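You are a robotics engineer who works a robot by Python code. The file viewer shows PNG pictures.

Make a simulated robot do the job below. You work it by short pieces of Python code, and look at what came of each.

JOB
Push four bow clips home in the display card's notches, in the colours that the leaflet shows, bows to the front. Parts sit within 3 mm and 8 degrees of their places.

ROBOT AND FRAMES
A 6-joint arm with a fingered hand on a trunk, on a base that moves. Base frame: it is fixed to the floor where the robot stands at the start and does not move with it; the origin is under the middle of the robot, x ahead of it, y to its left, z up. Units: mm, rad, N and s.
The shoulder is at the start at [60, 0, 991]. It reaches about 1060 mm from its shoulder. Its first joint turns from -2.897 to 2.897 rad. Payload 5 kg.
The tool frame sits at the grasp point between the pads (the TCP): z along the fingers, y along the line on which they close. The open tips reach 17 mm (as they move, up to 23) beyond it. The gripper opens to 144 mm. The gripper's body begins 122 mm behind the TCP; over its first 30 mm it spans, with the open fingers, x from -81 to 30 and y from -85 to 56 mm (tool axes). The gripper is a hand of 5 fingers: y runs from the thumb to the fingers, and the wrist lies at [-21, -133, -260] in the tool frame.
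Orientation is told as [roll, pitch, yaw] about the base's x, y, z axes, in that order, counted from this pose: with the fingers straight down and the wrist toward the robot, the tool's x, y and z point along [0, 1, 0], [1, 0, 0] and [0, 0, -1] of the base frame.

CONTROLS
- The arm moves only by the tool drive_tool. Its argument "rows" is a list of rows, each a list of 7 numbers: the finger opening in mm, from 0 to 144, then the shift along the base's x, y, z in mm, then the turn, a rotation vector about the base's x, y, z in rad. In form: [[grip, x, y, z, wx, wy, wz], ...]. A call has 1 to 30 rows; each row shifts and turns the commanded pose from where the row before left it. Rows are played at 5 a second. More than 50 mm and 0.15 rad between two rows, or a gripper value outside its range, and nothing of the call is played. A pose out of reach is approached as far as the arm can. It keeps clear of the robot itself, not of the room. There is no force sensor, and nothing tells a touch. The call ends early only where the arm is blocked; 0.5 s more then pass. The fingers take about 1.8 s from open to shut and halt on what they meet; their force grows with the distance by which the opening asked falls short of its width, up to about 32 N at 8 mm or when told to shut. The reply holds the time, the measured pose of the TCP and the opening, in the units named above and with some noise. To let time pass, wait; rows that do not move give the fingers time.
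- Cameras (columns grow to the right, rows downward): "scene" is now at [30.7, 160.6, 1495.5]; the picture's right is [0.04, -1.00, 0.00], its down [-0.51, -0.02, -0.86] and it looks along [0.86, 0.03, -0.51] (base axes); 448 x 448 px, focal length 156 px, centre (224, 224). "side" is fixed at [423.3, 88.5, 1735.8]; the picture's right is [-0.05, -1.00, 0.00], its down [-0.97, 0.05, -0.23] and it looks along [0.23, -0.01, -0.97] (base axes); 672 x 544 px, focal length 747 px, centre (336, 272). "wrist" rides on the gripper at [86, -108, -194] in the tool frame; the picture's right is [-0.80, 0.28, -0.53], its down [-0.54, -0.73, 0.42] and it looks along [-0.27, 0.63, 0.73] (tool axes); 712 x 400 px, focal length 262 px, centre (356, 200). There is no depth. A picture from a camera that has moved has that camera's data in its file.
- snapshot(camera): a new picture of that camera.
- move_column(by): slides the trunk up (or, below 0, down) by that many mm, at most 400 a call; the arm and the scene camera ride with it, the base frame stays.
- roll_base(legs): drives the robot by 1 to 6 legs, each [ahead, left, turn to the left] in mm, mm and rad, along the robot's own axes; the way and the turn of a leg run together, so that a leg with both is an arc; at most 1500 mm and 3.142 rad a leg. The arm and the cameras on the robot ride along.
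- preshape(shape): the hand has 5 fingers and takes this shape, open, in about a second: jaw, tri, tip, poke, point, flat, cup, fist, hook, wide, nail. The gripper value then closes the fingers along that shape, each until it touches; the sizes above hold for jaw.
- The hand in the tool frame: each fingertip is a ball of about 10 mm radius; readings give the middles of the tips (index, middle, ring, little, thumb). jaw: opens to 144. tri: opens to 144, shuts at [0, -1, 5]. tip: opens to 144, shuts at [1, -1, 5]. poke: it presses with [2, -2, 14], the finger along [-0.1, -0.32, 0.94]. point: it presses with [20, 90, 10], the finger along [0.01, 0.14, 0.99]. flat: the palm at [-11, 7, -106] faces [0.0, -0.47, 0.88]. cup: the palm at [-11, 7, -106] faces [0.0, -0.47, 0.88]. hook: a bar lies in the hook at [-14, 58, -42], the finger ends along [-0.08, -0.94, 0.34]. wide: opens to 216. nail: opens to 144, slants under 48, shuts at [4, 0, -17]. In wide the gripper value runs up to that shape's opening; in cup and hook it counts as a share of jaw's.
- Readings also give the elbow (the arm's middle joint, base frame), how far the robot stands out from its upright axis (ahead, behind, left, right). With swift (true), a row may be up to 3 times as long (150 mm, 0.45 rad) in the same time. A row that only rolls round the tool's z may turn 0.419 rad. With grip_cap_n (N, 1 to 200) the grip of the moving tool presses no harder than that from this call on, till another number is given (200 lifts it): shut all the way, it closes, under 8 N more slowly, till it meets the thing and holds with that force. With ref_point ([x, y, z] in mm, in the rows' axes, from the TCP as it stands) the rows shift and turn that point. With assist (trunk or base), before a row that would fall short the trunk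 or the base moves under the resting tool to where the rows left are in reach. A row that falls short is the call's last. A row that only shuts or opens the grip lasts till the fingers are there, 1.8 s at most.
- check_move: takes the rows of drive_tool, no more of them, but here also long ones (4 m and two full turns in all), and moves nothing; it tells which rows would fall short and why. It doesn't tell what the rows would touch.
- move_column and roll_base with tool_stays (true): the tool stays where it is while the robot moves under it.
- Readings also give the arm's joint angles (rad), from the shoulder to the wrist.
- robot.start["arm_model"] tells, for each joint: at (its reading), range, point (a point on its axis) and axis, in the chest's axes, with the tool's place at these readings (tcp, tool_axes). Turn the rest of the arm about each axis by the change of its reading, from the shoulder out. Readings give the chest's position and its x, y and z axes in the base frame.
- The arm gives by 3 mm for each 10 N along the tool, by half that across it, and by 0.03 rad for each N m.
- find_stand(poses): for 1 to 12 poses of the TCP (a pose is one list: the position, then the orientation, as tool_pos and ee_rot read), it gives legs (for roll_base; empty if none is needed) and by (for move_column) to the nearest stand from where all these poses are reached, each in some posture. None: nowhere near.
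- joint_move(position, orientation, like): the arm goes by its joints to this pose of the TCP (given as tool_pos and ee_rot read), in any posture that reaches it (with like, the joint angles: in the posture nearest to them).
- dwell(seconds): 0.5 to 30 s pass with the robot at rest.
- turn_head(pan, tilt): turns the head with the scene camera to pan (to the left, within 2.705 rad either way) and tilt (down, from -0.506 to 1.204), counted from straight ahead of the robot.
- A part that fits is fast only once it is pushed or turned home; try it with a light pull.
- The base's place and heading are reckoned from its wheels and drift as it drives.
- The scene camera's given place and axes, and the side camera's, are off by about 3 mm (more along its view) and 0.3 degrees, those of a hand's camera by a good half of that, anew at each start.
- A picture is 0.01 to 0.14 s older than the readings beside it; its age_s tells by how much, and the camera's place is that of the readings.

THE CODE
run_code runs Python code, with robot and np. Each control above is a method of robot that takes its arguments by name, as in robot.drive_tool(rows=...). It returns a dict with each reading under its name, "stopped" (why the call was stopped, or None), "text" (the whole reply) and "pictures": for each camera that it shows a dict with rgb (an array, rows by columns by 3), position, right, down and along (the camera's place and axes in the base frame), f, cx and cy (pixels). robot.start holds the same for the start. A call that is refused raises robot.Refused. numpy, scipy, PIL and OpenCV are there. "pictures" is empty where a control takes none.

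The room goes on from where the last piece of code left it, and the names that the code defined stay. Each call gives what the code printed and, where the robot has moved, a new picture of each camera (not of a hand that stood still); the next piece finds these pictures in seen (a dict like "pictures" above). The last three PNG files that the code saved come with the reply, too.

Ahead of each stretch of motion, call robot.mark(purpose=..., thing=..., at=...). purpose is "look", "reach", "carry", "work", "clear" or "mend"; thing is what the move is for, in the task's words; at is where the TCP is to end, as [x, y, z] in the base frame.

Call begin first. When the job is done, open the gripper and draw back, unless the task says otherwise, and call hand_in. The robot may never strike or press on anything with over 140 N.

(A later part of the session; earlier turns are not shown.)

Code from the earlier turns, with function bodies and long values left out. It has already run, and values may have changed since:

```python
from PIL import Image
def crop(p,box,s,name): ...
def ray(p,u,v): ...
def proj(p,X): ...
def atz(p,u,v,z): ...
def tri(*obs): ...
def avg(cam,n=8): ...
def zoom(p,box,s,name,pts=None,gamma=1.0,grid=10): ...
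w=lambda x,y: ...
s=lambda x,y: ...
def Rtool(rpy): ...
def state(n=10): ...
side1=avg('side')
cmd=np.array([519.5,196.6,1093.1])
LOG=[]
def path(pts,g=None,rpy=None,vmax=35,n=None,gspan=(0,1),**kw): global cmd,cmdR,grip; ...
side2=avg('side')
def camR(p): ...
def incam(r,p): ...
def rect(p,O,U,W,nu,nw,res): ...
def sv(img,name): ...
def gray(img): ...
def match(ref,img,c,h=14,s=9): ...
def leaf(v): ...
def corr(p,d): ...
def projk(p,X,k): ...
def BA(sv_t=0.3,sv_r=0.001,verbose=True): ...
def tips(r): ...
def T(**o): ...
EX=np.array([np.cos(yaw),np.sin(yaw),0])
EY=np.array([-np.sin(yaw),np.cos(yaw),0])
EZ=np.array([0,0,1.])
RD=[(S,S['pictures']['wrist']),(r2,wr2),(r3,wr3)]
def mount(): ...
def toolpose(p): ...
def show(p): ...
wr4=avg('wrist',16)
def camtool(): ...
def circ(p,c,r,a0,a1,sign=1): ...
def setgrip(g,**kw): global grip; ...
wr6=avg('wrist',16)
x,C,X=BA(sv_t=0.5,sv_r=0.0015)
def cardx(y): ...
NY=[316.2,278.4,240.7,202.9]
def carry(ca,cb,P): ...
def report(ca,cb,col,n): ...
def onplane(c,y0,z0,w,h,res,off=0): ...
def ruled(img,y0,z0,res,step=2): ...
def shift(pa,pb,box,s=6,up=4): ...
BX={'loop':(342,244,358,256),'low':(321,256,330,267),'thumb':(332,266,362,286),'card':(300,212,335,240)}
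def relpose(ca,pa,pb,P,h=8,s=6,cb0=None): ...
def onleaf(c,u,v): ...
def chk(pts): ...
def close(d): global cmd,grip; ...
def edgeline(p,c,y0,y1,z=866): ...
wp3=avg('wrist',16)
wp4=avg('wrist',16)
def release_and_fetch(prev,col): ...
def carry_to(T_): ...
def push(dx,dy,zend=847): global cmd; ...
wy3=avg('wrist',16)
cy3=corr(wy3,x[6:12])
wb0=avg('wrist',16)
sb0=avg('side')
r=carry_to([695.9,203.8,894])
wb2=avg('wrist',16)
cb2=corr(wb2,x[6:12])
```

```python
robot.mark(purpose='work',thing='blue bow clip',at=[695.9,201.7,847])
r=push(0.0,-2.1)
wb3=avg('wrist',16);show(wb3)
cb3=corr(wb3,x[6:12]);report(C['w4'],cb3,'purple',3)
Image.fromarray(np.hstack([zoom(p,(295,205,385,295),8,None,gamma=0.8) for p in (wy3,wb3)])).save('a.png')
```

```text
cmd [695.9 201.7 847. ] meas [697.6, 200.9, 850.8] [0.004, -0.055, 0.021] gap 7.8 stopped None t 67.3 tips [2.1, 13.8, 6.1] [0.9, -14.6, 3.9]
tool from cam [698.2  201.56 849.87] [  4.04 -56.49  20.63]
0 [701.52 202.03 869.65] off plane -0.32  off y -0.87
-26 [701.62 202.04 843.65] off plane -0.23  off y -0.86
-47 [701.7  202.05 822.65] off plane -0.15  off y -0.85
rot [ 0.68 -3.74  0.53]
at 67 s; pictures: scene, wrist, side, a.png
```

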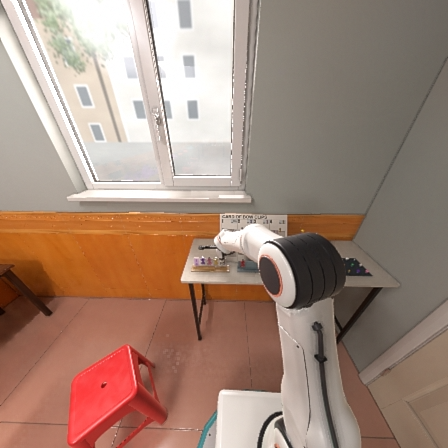

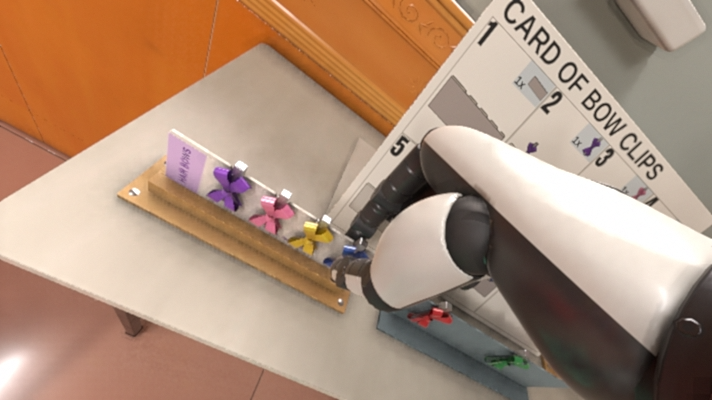

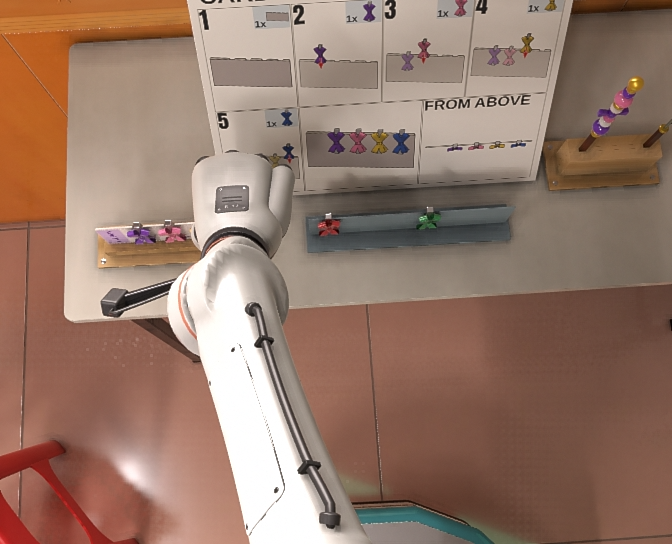

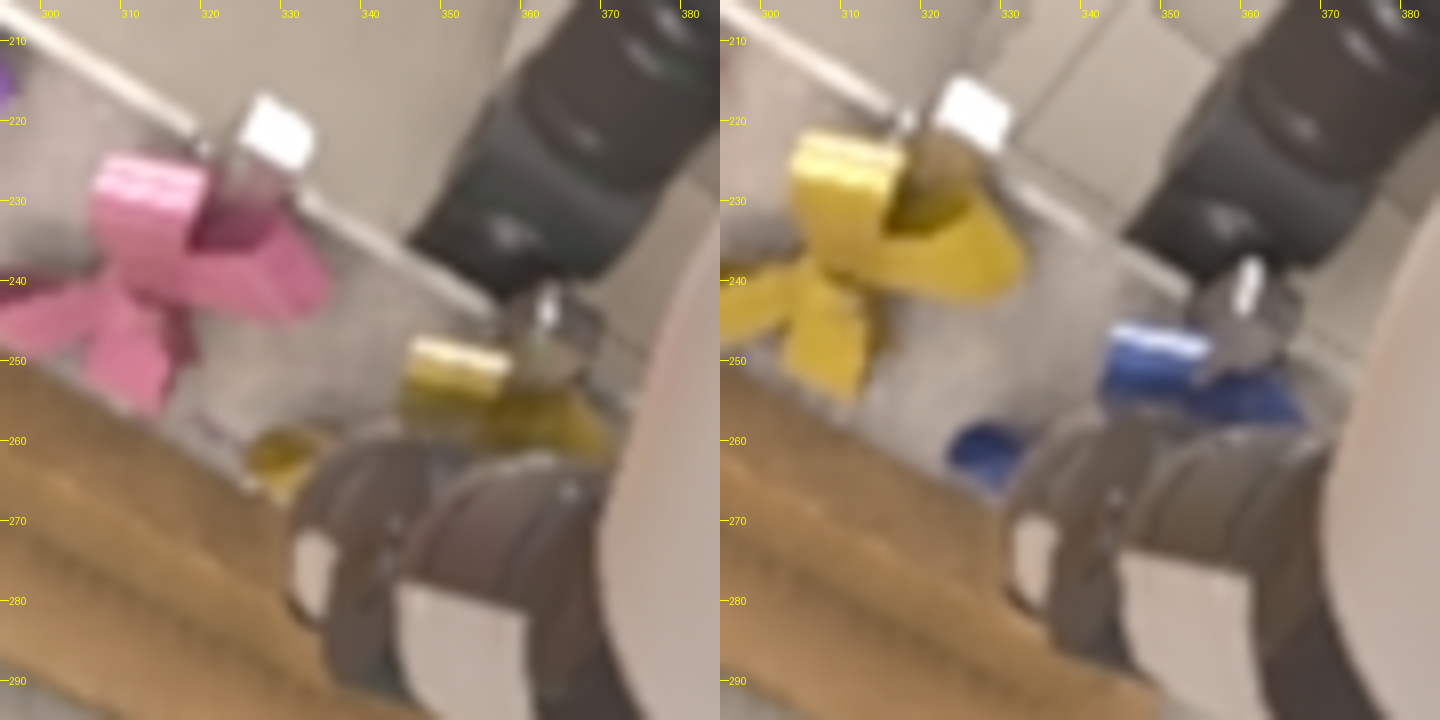

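```python
robot.mark(purpose='clear',thing='blue bow clip',at=[635,110,970])
r=setgrip(36)
r=path([[cmd[0],cmd[1],872],[cmd[0],cmd[1],895],[675,170,940],[635,110,970]],g=60,gspan=(0.45,1),vmax=30)
wf=avg('wrist',24);sf=avg('side',12);show(wf)
cf=corr(wf,x[6:12])
zoom(wf,(110,100,300,270),7,'a.png',grid=10)
zoom(sf,(88,205,280,275),7,'b.png')
print('card',shift(side1,sf,(92,222,125,240)),'red',shift(side1,sf,(315,210,343,240)),'green',shift(side1,sf,(415,203,443,233)),'leaflet',shift(side1,sf,(205,50,295,95)),'pens',shift(side1,sf,(585,70,650,150)))
```

```text
meas [697.1, 201.0, 846.7] [0.004, -0.05, 0.02] gap 35.3 stopped None t 69.0 tips [0.3, 29.5, 6.3] [0.1, -28.7, 3.8]
cmd [635. 110. 970.] meas [635.8, 108.2, 972.7] [0.003, -0.053, 0.02] gap 56.0 stopped None t 71.4
  tips [0.5, 39.7, 6.3] [-0.5, -41.6, 4.2]
tool from cam [635.77 107.7  970.9 ] [  6.09 -53.19  19.39]
card [0.09 1.24 0.87] red [-5.89 -5.89  0.12] green [0.01 0.   0.97] leaflet [ 0. -0.  1.] pens [-0.    0.    0.99]
at 71 s; pictures: scene, wrist, side, a.png, b.png
```

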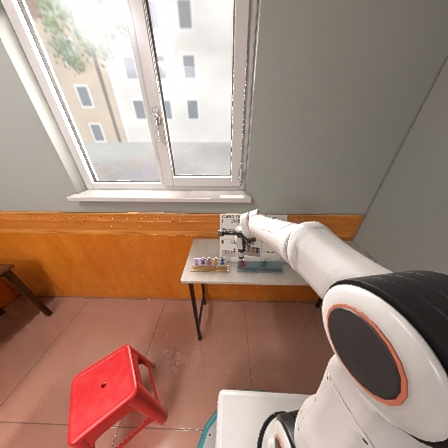

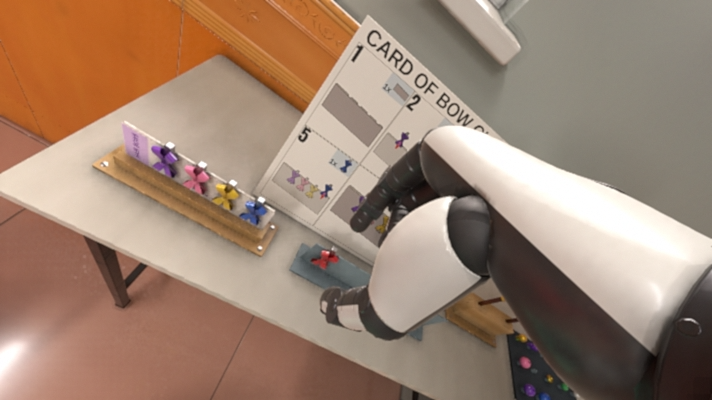

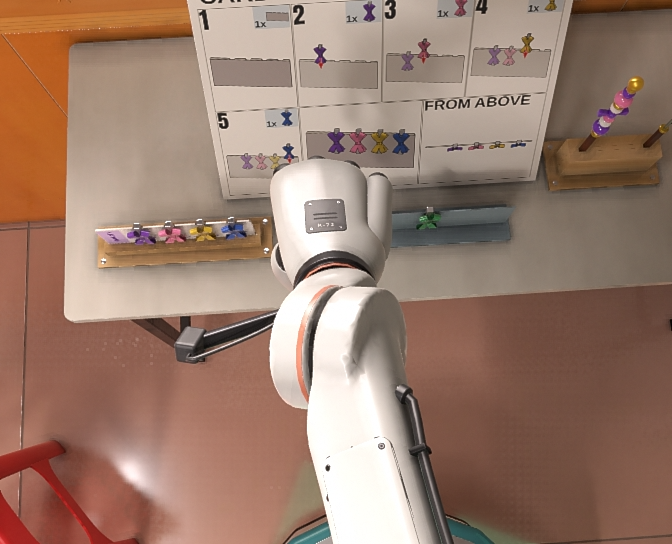

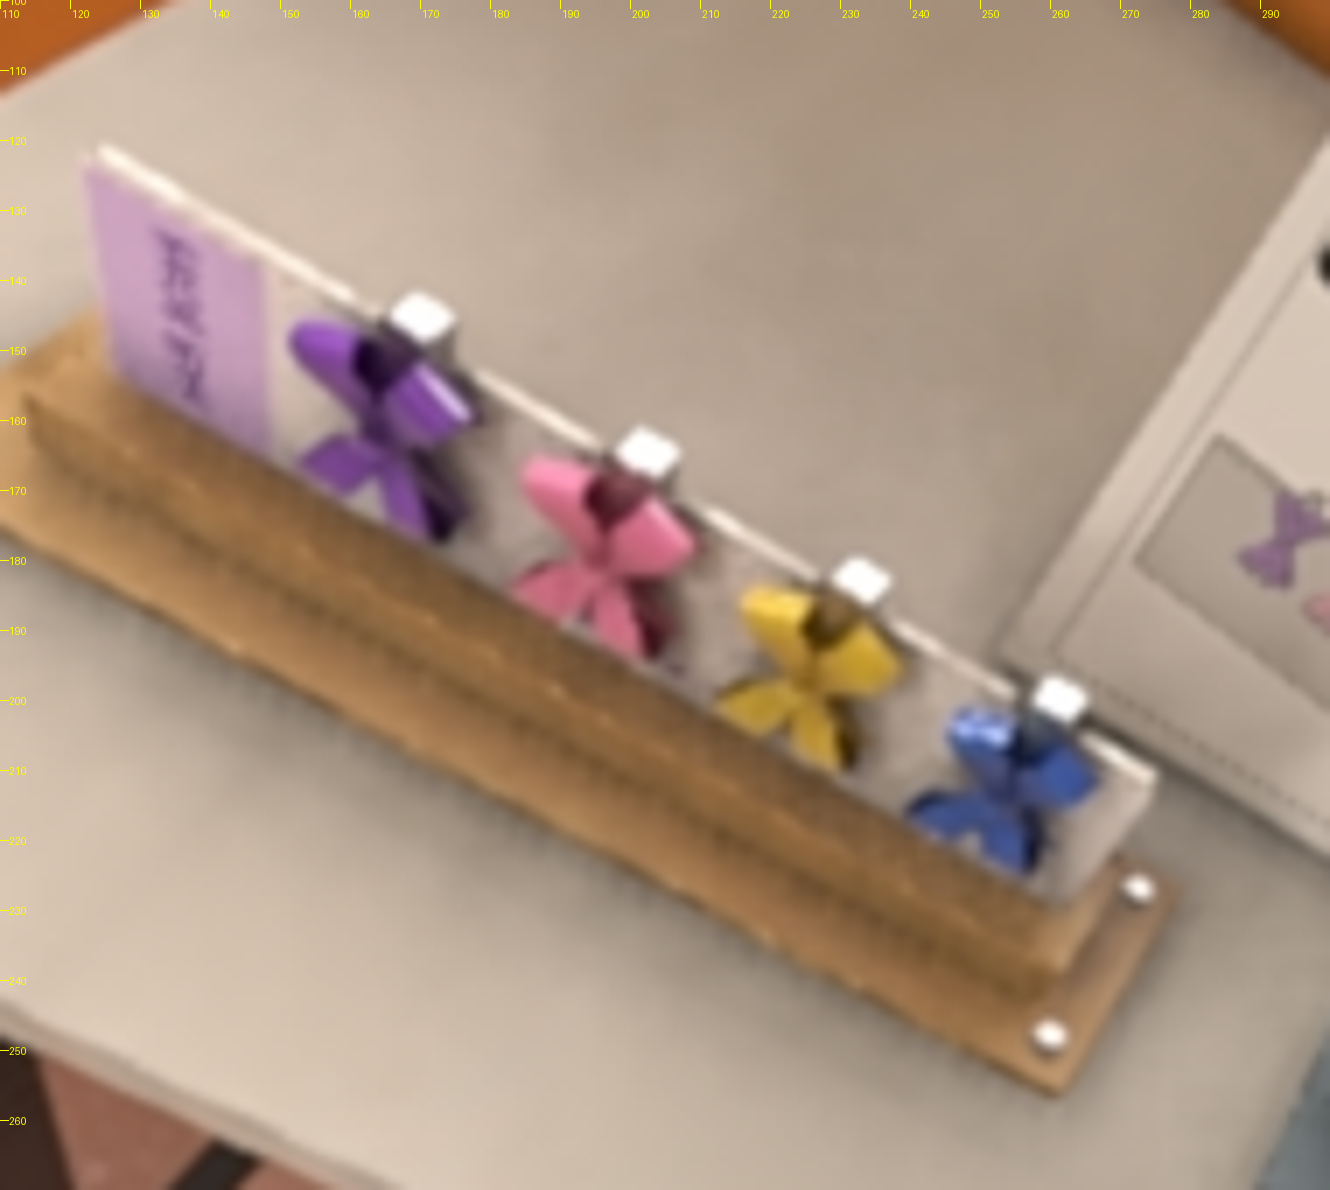

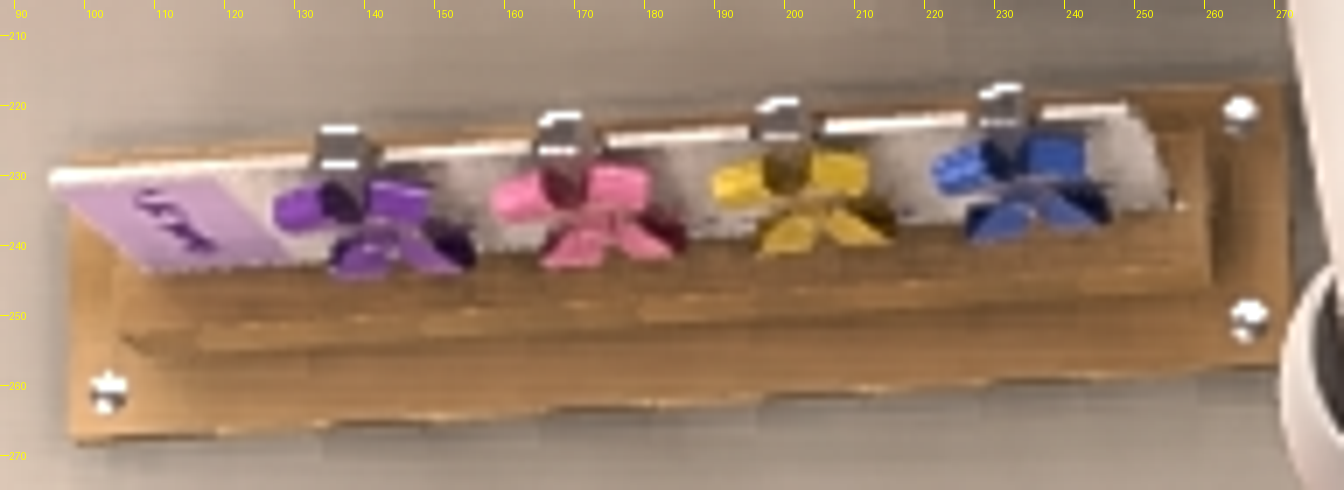

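```python
def blob(p,u,v,h=6):
    g=p['rgb'].min(-1);u0,v0=int(u)-h,int(v)-h;a=g[v0:v0+2*h+1,u0:u0+2*h+1]
    from scipy.ndimage import label
    L,n=label(a>a.max()-22);m=L==L[h,h];w_=m*(a-a.max()+22);yy,xx=np.mgrid[:2*h+1,:2*h+1]
    return u0+0.5+(w_*xx).sum()/w_.sum(),v0+0.5+(w_*yy).sum()/w_.sum()
Wf=[(170.3,145.2),(202.6,164.6),(232.9,182.7),(261.2,199.6)];Sf=[(136.2,226),(167.9,224),(199,222),(230.8,220)]
for col,a,b,ny in zip(('purple','pink','yellow','blue'),Wf,Sf,NY):
    a=blob(wf,*a);Q,e=tri((cf,*a),(C['side'],*b));o,d=ray(cf,*a)
    t=(cardx(ny)-1.5-o[0])/d[0];Q2=o+t*d
    print(col,'tri',Q,'on card plane: dy %.1f z %.1f'%(Q2[1]-ny,Q2[2]))
a=(124.7,121.5);print('card corner',tri((cf,*a),(C['side'],95.2,230.5))[0],tri((cf,275,211),(C['side'],249.1,220.5))[0])
sv(rect(cf,np.array([cardx(375),375,890])-9*EX,-EY,-EZ,1000,500,0.2)[0],'a.png')
```

```text
purple tri [698.06 317.26 871.17] on card plane: dy 1.2 z 871.2
pink tri [698.84 279.15 871.07] on card plane: dy 0.9 z 871.2
yellow tri [699.43 241.15 871.61] on card plane: dy 0.2 z 871.4
blue tri [700.24 203.06 871.33] on card plane: dy 0.1 z 871.2
card corner [697.2  368.18 864.4 ] [700.5  181.7  865.33]
at 71 s; pictures: a.png
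```

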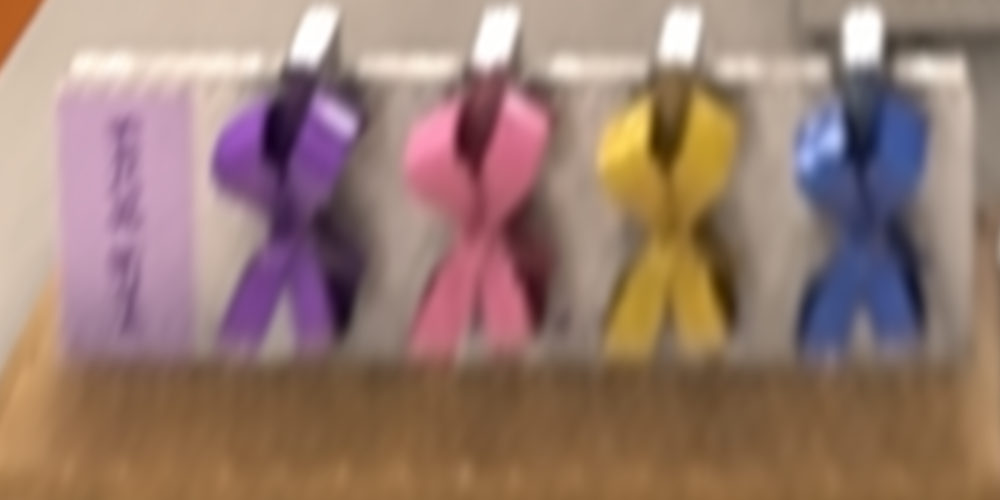

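Request:
hand_in()

```text
Handed in.
```

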